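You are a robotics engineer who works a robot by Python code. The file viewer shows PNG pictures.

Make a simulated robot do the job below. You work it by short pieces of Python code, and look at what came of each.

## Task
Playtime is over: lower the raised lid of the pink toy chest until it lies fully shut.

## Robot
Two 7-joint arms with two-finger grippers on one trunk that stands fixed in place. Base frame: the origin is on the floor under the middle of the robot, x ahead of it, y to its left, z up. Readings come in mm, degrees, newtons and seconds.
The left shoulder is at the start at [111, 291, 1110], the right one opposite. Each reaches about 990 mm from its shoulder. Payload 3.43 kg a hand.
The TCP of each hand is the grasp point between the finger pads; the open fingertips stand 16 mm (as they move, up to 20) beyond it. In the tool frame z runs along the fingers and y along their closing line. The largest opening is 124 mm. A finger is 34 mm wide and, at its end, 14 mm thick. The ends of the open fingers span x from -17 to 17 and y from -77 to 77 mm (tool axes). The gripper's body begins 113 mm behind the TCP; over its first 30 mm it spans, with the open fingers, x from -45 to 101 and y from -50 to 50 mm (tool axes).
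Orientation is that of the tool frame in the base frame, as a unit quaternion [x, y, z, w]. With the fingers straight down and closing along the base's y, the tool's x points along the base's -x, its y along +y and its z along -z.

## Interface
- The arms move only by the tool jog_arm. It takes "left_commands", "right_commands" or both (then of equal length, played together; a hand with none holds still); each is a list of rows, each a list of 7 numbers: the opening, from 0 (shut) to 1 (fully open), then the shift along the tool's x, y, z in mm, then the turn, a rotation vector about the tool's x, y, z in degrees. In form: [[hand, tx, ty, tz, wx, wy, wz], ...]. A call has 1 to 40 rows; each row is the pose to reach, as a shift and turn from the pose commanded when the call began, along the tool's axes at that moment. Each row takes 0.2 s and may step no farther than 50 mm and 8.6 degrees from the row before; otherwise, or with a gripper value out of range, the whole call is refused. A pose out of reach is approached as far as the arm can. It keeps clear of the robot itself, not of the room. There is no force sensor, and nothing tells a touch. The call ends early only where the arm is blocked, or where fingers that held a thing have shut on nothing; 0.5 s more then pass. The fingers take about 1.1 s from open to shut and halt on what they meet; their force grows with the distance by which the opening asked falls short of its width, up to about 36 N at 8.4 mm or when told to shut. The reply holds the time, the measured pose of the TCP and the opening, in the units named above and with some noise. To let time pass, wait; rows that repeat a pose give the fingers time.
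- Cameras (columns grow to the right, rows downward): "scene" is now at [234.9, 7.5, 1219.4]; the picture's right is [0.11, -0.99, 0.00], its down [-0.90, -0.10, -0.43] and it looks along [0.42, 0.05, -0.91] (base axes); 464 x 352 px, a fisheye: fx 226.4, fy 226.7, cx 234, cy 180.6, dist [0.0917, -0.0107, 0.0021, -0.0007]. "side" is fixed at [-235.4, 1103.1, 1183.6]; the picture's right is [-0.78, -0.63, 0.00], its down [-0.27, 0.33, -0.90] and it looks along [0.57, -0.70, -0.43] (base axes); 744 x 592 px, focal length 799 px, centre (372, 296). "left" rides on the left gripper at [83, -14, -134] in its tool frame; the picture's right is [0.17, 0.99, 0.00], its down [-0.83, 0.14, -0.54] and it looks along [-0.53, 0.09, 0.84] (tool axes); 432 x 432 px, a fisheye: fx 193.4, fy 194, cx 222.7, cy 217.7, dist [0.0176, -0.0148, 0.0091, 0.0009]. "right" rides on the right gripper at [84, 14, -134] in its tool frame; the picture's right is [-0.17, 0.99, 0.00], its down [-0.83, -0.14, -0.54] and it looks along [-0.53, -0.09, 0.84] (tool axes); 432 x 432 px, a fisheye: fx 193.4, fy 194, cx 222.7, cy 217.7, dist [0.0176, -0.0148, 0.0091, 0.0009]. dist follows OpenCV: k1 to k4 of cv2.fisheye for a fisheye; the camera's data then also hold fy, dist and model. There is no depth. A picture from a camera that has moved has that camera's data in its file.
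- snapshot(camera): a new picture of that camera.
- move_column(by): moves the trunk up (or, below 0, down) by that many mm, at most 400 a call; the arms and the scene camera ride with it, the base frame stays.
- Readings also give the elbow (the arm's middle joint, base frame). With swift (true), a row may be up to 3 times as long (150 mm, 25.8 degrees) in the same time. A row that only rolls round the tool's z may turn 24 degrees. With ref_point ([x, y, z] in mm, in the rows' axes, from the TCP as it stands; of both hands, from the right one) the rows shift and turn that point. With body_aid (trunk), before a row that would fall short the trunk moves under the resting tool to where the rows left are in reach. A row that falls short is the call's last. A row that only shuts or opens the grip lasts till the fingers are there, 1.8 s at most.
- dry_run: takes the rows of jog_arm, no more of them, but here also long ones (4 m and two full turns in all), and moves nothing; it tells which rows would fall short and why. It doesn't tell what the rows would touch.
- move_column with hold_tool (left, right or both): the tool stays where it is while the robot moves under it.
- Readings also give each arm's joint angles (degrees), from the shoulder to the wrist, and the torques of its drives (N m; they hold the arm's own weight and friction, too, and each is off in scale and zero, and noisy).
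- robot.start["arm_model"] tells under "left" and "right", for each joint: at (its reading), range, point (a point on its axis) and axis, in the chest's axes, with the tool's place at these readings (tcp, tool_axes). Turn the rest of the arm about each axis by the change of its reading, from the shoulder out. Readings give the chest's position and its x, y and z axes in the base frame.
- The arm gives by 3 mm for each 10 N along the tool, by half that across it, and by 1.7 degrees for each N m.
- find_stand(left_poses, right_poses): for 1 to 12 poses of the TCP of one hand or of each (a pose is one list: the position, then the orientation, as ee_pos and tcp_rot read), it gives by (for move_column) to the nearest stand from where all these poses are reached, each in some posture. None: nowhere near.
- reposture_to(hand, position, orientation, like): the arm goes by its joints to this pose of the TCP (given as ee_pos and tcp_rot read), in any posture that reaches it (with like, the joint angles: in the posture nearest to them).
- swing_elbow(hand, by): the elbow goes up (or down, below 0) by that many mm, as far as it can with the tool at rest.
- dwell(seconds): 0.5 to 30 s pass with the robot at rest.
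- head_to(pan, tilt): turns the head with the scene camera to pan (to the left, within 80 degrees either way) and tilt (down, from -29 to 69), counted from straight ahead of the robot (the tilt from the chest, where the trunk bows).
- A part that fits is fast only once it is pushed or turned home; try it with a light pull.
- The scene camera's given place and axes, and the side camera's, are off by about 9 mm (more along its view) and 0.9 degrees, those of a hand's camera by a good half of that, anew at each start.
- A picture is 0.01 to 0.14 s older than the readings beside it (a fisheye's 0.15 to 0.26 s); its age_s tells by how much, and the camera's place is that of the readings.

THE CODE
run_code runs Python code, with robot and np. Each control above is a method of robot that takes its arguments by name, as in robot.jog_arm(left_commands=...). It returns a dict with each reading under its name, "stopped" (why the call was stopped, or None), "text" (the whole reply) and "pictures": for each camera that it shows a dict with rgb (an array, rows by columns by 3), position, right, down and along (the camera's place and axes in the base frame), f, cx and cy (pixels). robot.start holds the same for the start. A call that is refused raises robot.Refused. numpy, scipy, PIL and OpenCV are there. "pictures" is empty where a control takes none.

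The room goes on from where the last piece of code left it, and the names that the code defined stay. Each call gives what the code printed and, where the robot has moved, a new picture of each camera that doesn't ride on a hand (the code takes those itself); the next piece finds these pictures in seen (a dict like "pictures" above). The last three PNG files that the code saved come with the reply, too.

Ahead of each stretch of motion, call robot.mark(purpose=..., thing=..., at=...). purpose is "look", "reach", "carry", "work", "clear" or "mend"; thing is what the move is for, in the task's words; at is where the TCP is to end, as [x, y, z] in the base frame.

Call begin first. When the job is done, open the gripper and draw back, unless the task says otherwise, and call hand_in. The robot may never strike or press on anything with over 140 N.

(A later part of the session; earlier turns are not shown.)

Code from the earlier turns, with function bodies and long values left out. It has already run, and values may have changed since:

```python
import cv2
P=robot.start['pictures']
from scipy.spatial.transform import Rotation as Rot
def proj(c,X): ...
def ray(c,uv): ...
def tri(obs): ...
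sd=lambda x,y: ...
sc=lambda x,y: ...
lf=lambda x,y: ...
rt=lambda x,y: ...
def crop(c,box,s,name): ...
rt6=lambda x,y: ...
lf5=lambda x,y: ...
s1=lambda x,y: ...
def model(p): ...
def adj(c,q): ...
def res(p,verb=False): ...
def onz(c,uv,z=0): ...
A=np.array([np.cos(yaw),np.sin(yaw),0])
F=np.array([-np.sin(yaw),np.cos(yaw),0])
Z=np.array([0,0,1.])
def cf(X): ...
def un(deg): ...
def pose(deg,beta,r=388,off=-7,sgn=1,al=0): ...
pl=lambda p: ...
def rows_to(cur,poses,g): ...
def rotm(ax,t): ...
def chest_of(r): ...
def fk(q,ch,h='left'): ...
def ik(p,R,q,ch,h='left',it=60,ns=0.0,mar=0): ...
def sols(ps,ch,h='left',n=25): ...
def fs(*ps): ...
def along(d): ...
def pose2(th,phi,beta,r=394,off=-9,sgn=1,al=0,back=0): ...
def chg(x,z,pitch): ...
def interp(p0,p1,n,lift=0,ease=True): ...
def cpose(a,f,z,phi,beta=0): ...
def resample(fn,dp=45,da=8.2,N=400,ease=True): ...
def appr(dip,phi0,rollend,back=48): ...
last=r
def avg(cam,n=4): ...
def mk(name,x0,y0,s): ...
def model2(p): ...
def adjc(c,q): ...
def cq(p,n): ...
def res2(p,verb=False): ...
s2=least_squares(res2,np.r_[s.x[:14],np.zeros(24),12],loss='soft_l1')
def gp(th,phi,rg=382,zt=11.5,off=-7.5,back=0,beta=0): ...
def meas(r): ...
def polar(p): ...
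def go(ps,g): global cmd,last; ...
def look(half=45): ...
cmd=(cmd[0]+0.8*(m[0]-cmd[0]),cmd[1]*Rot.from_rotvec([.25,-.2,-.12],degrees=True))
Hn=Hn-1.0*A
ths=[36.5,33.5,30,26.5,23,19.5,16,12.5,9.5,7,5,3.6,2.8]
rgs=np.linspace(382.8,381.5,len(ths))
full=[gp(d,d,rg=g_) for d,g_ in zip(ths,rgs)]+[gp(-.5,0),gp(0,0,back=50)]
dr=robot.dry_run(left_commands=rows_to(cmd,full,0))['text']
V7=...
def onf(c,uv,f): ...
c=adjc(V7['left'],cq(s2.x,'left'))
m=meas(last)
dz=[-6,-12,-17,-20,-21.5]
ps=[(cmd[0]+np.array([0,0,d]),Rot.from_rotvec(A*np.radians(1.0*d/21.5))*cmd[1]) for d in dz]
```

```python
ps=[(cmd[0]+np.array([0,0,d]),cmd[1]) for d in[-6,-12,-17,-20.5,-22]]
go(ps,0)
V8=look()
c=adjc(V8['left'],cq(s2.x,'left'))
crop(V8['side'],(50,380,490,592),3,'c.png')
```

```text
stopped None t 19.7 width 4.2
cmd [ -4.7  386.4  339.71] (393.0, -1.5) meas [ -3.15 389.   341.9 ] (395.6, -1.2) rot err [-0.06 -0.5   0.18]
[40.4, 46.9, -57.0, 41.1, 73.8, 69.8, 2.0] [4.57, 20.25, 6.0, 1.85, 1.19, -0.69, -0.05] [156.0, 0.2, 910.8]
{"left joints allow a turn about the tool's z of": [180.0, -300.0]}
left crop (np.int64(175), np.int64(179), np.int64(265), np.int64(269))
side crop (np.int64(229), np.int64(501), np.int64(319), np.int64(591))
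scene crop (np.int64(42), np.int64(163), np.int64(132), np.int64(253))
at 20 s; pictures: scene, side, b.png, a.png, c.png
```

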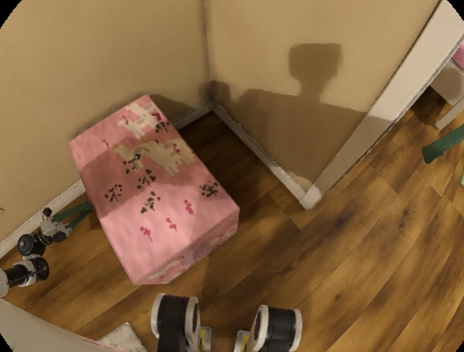

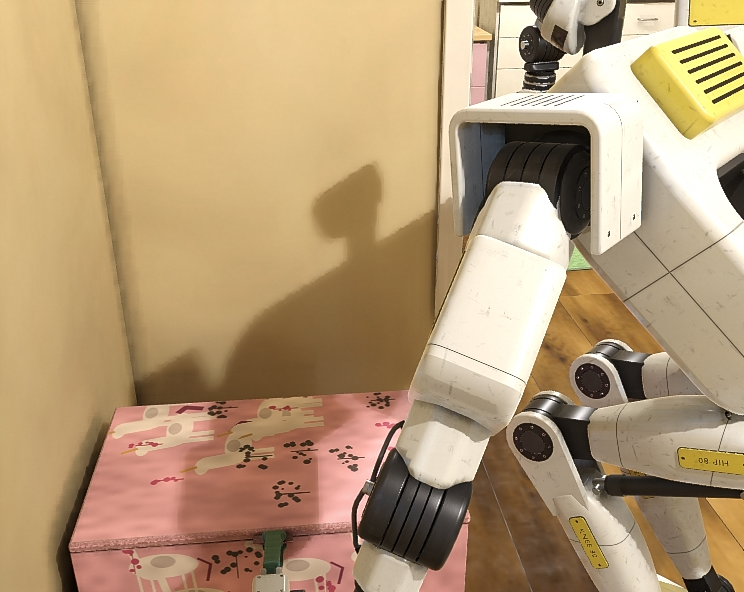

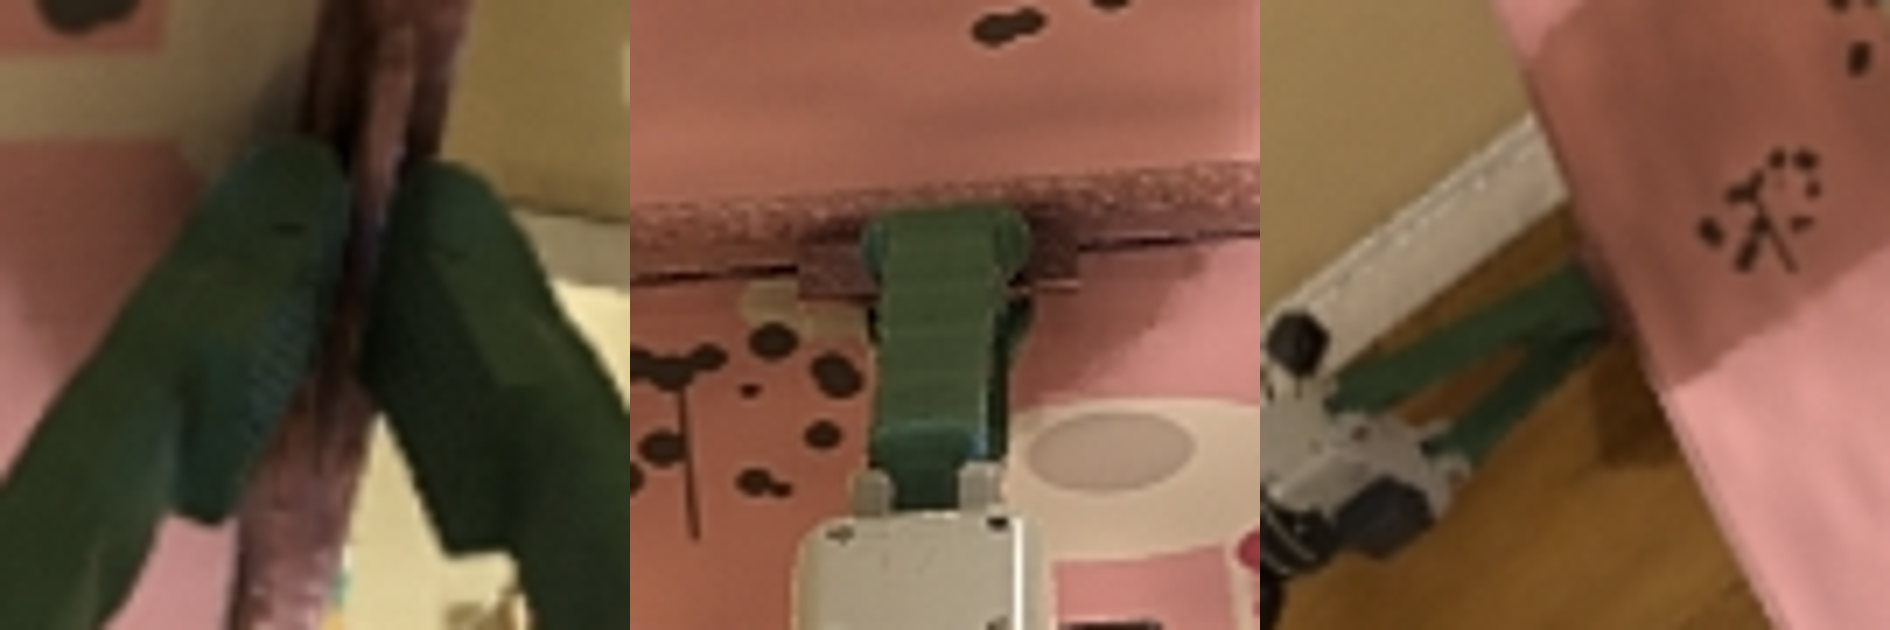

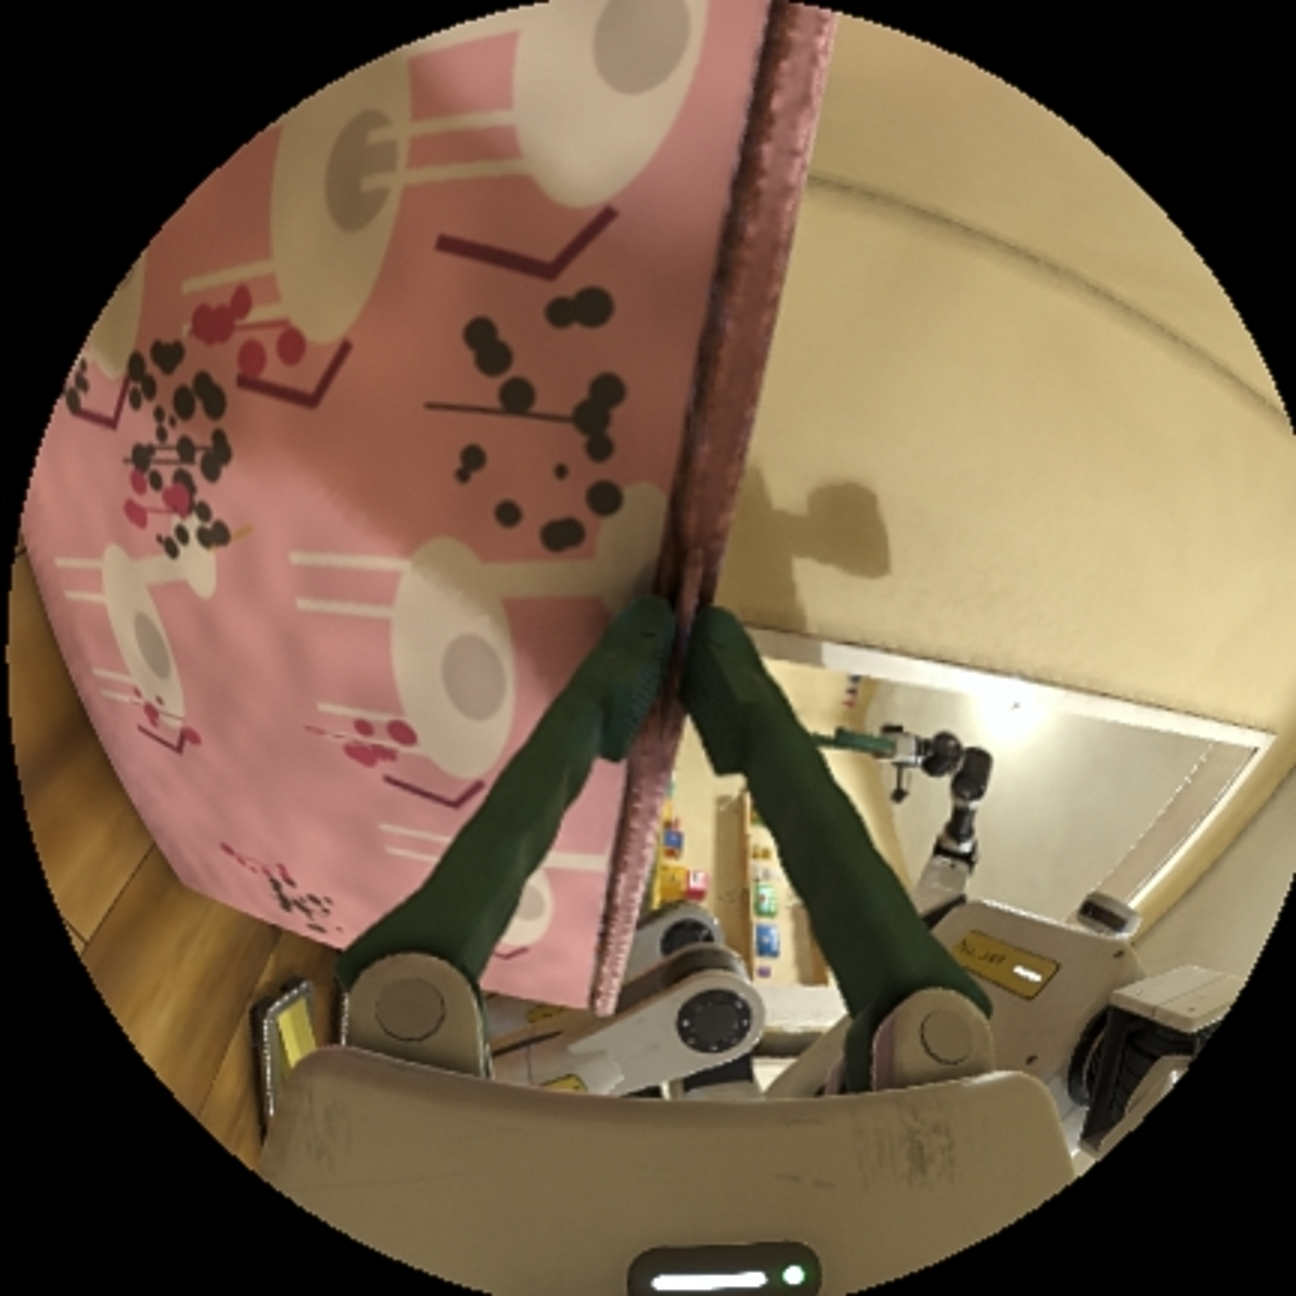

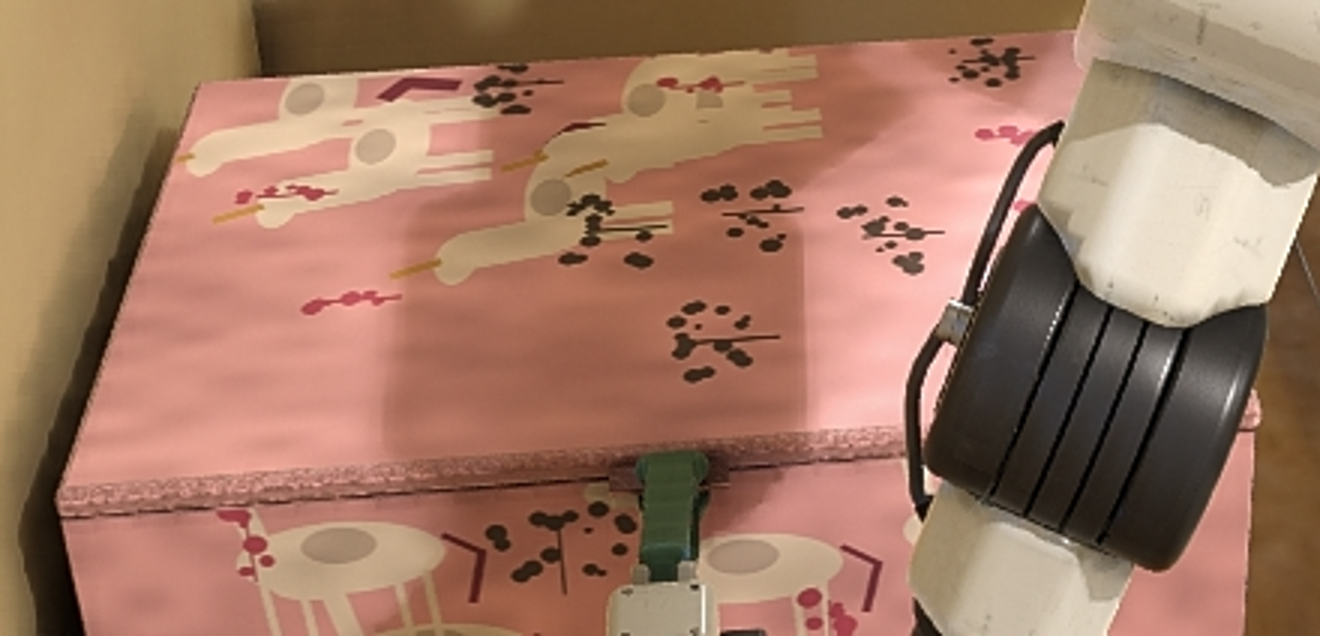

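```python
ret=[(0,0,0),(12,0,0),(38,2,0),(68,16,4),(95,42,11),(112,70,18),(118,85,22)]
ps=[(cmd[0]+f*F+z*Z,Rot.from_rotvec(A*np.radians(t))*cmd[1]) for f,z,t in ret]
g=[.2,.35,.5,.7,.85,1,1]
dr=robot.dry_run(left_commands=rows_to(cmd,ps,g))['text'];print(dr)
if dr.startswith('every'):
    robot.mark(purpose='clear',thing='lid of the pink toy chest',at=[float(v) for v in ps[-1][0]])
    go(ps,g)
    V9=look()
    crop(V9['side'],(50,380,490,592),3,'c.png')
    Rr=robot.snapshot(camera='right')['pictures']['right'];crop(Rr,(280,40,432,240),6,'b.png')
```

```text
every row is in reach
stopped None t 22.1 width 124.0
cmd [ -4.7  504.4  424.71] (516.3, 8.3) meas [ -3.1  506.03 424.3 ] (517.9, 8.2) rot err [0.25 0.18 0.04]
[26.8, 86.8, -72.4, 83.2, 61.8, 42.6, -19.3] [-0.29, 29.2, 2.21, -1.39, 1.6, 0.25, 0.03] [156.5, 0.9, 909.8]
{"left joints allow a turn about the tool's z of": [150.0, -190.0]}
left crop (np.int64(174), np.int64(180), np.int64(264), np.int64(270))
side crop (np.int64(225), np.int64(515), np.int64(315), np.int64(605))
scene crop (np.int64(-2), np.int64(176), np.int64(88), np.int64(266))
at 22 s; pictures: scene, side, a.png, c.png, b.png
```

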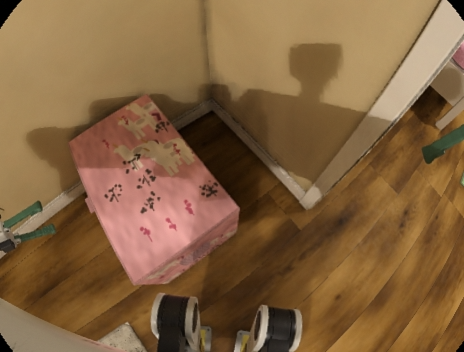

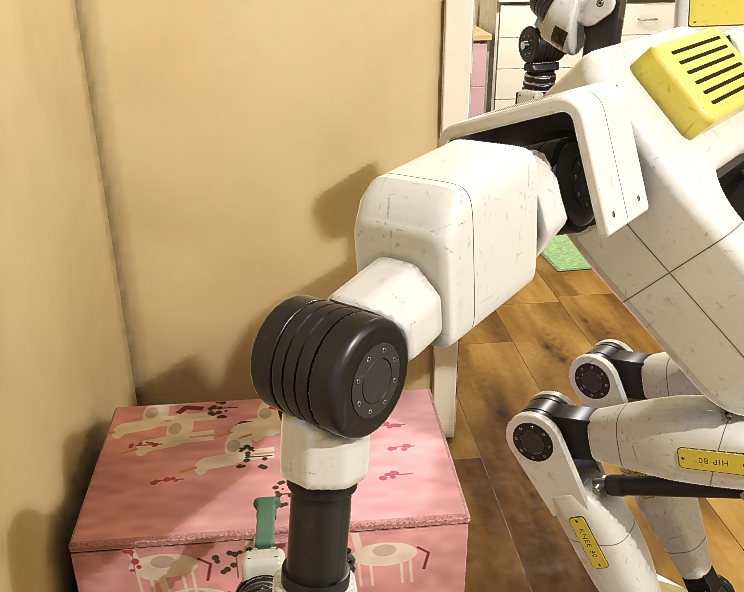

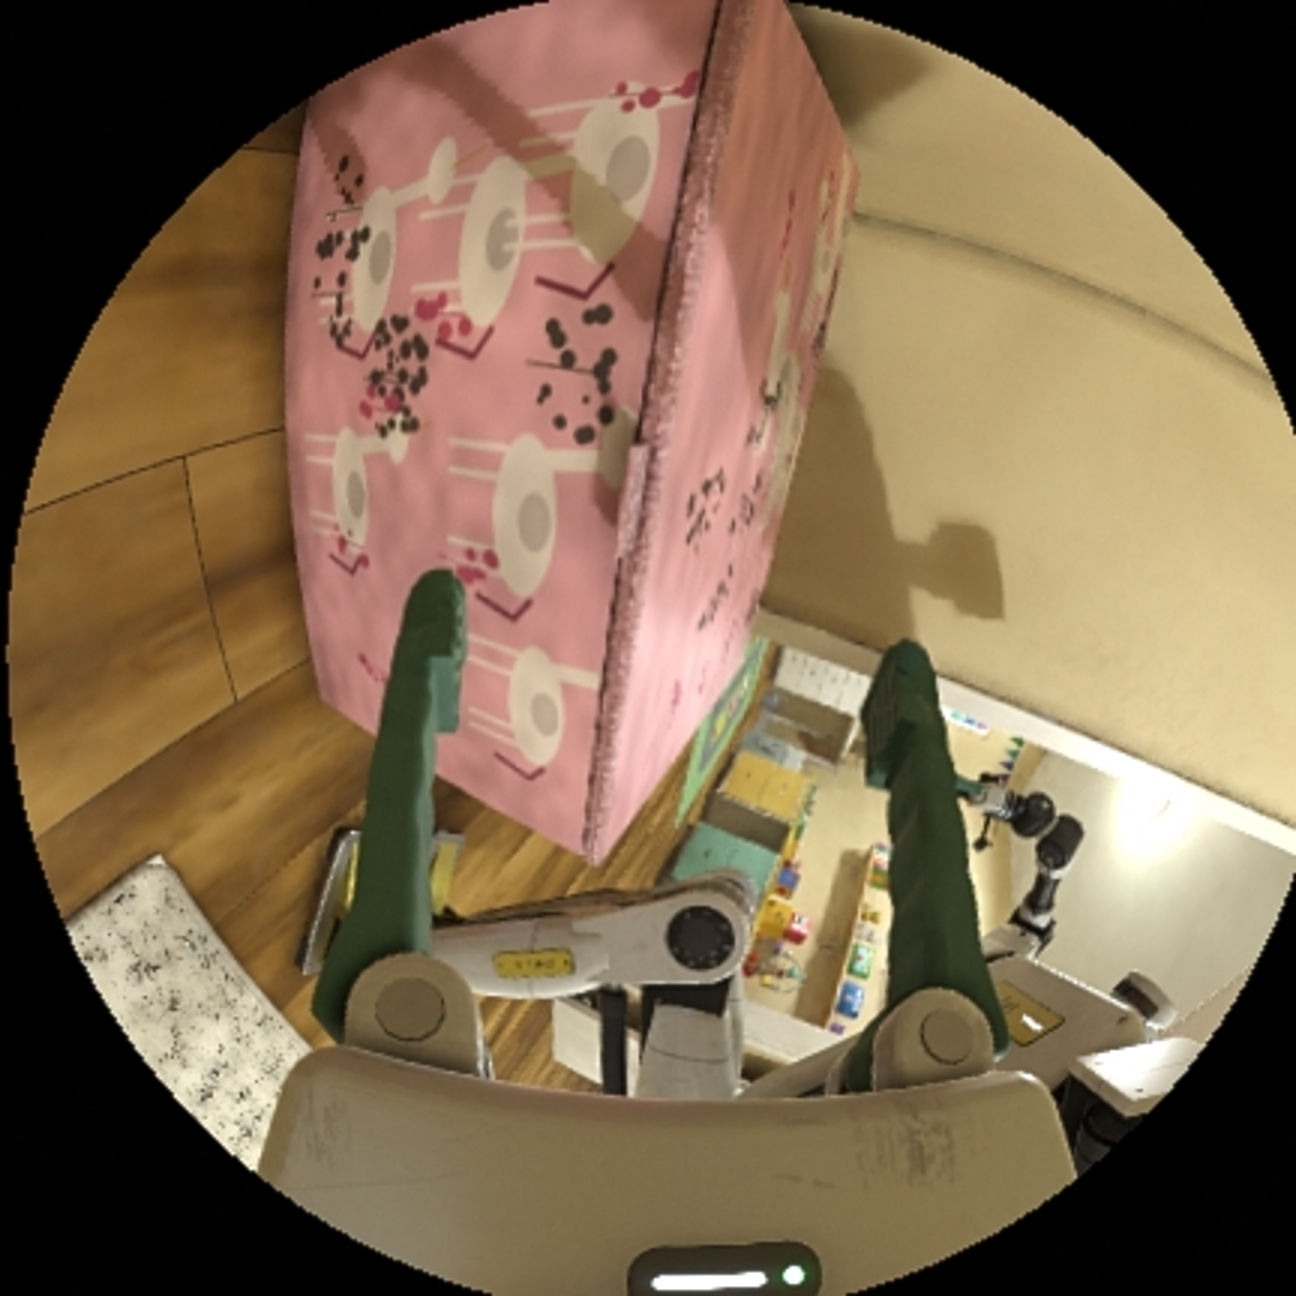

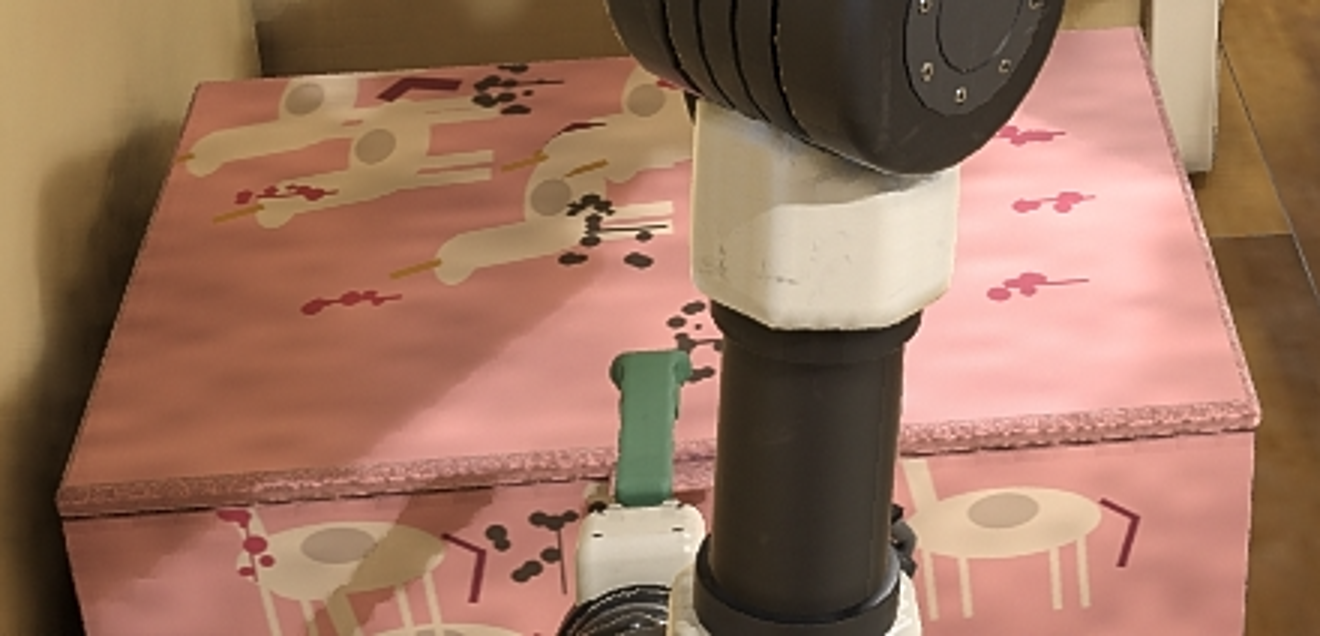

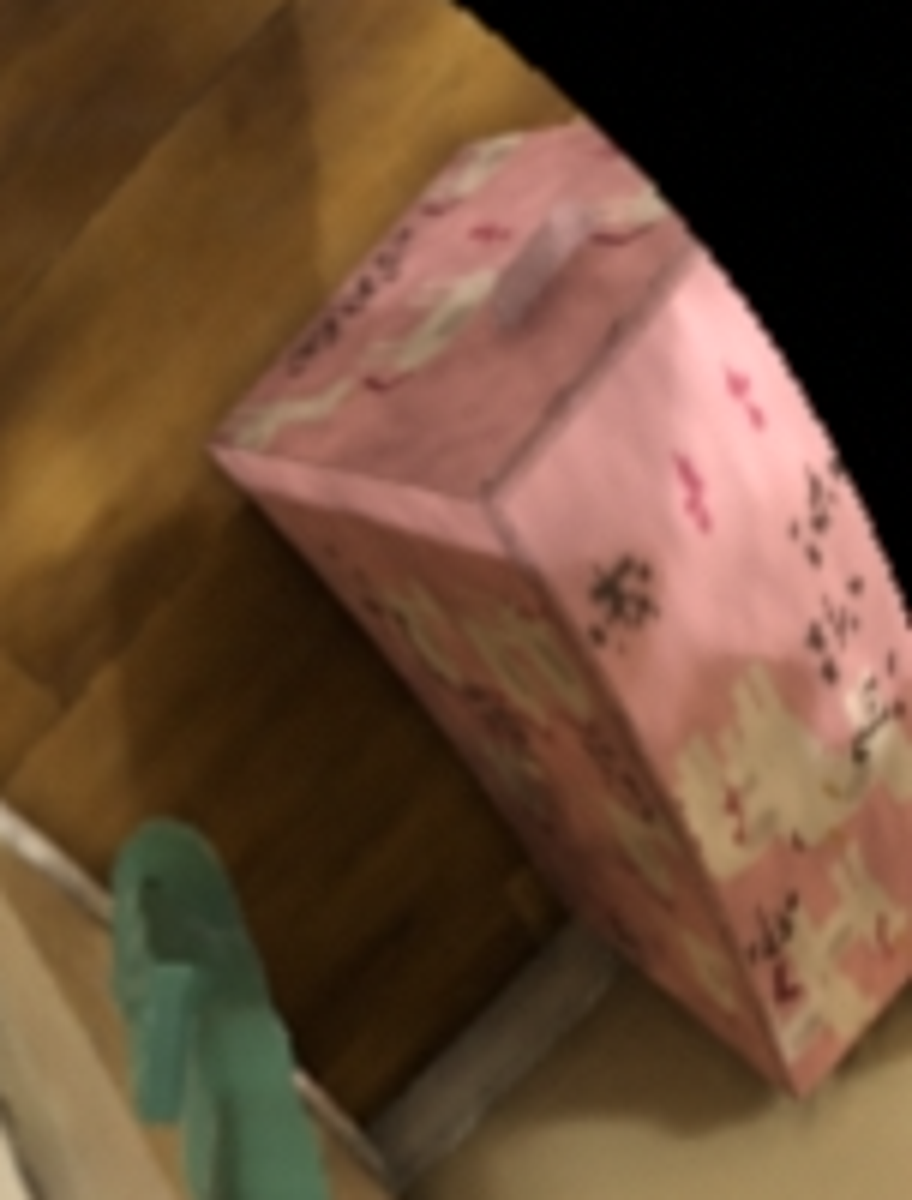

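```python
cs=adjc(V9['side'],cq(s2.x,'side'));k=mk('side',50,380,3)
def ona(c,uv,a):
    d=ray(c,uv);t=(a-cf(c['position'])[0])/(d@A);return cf(c['position']+t*d)
print('lid top back',onf(cs,k(199,83)[1],-5),onf(cs,k(1139,28)[1],-5))
print('lid top front',onf(cs,k(60,490)[1],363),onf(cs,k(1258,403)[1],363))
c8=adjc(V8['left'],cq(s2.x,'left'))
print('hand cam: lid top',onf(c8,(750/3-.5,440/3-.5),366),'rim',onf(c8,(679/3-.5,440/3-.5),359.5))
def shift(a,b,box):
    f=lambda c:cv2.cvtColor(c['rgb'],cv2.COLOR_RGB2GRAY)[box[1]:box[3],box[0]:box[2]].astype(np.float32)
    return np.round(cv2.phaseCorrelate(f(a),f(b))[0],2)
print('lid shift after release px',shift(V8['side'],V9['side'],(140,466,196,498)),'chest shift since start px',shift(P['side'],V9['side'],(120,556,230,588)))
crop(V8['left'],(210,40,290,160),10,'a.png');crop(V7['left'],(195,0,285,120),10,'b.png')
```

```text
lid top back [293.3   -5.   349.67] [-302.43   -5.    346.85]
lid top front [293.39 363.   354.33] [-300.19  363.    350.46]
hand cam: lid top [ 58.18 366.   354.19] rim [ 53.32 359.5  336.  ]
lid shift after release px [-0.01  0.  ] chest shift since start px [-1.3   0.86]
at 22 s; pictures: a.png, b.png
```

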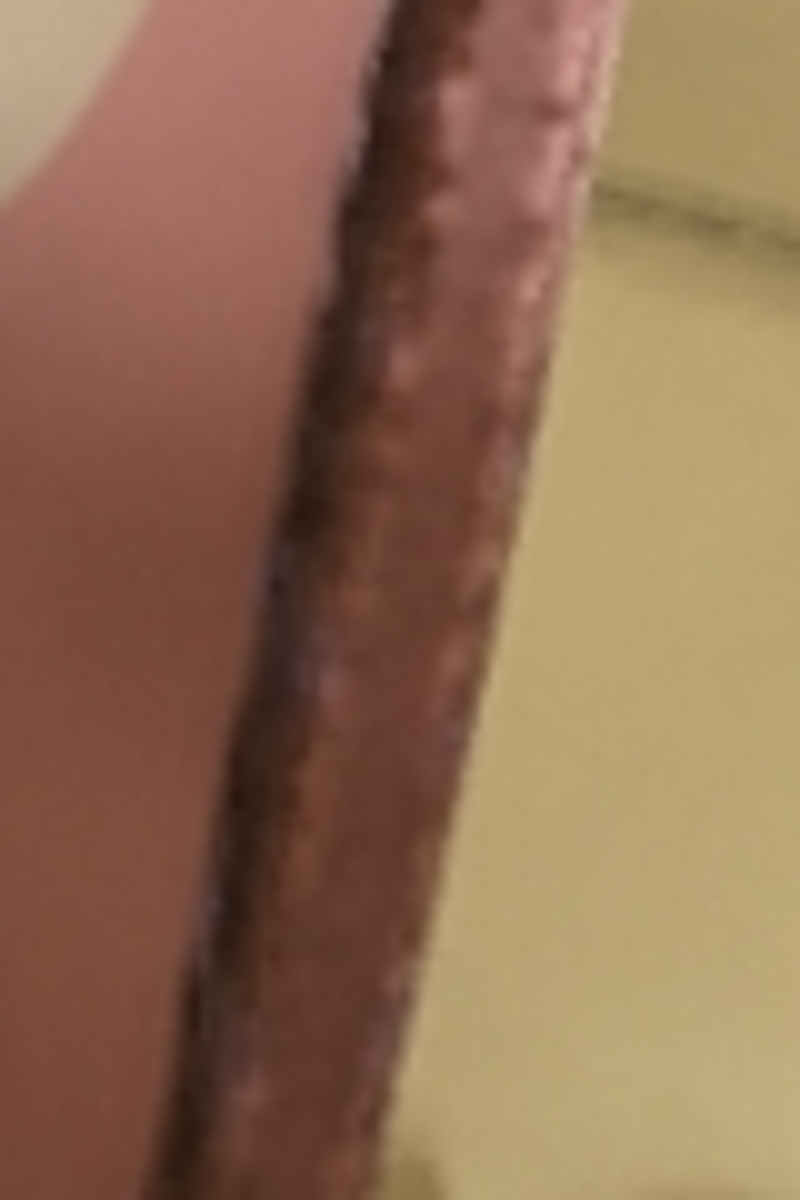

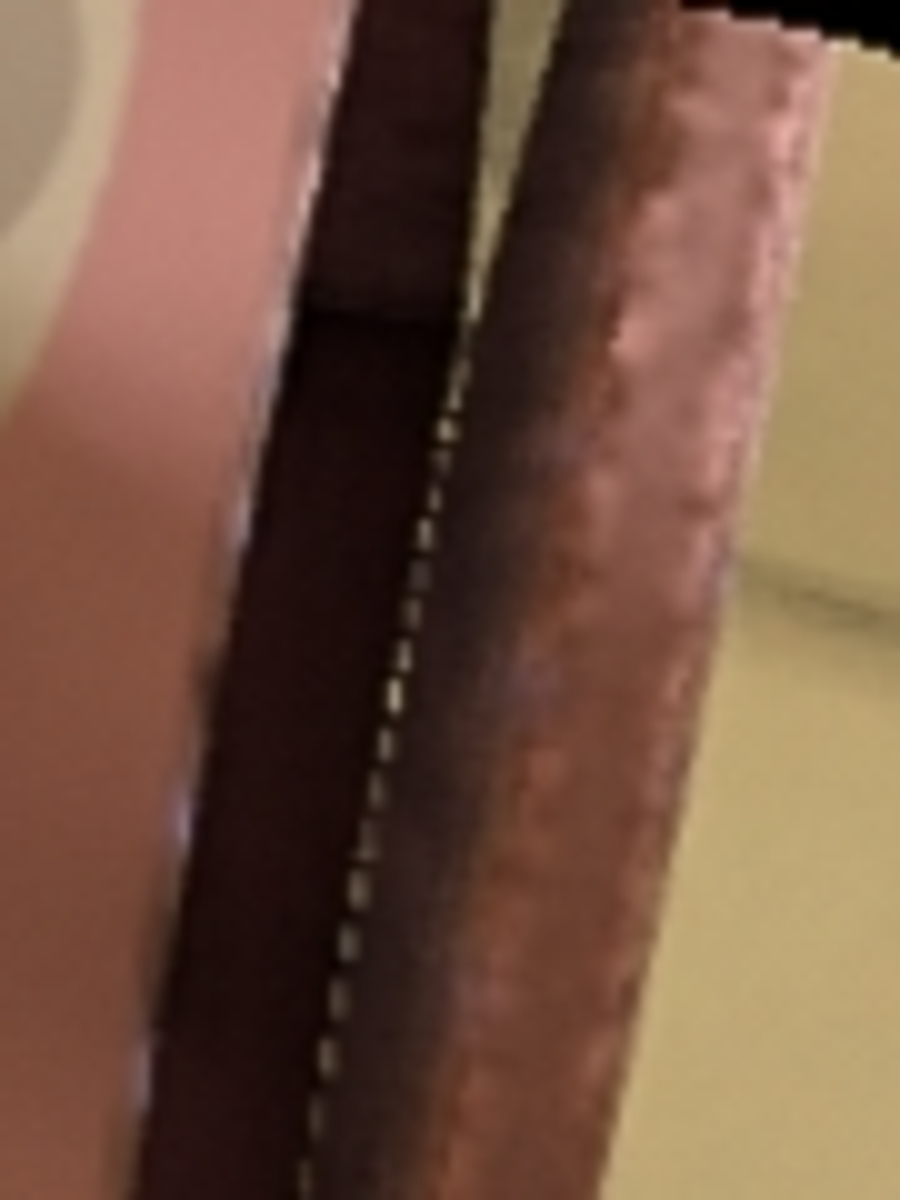

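Request:
hand_in()

```text
Handed in.
```

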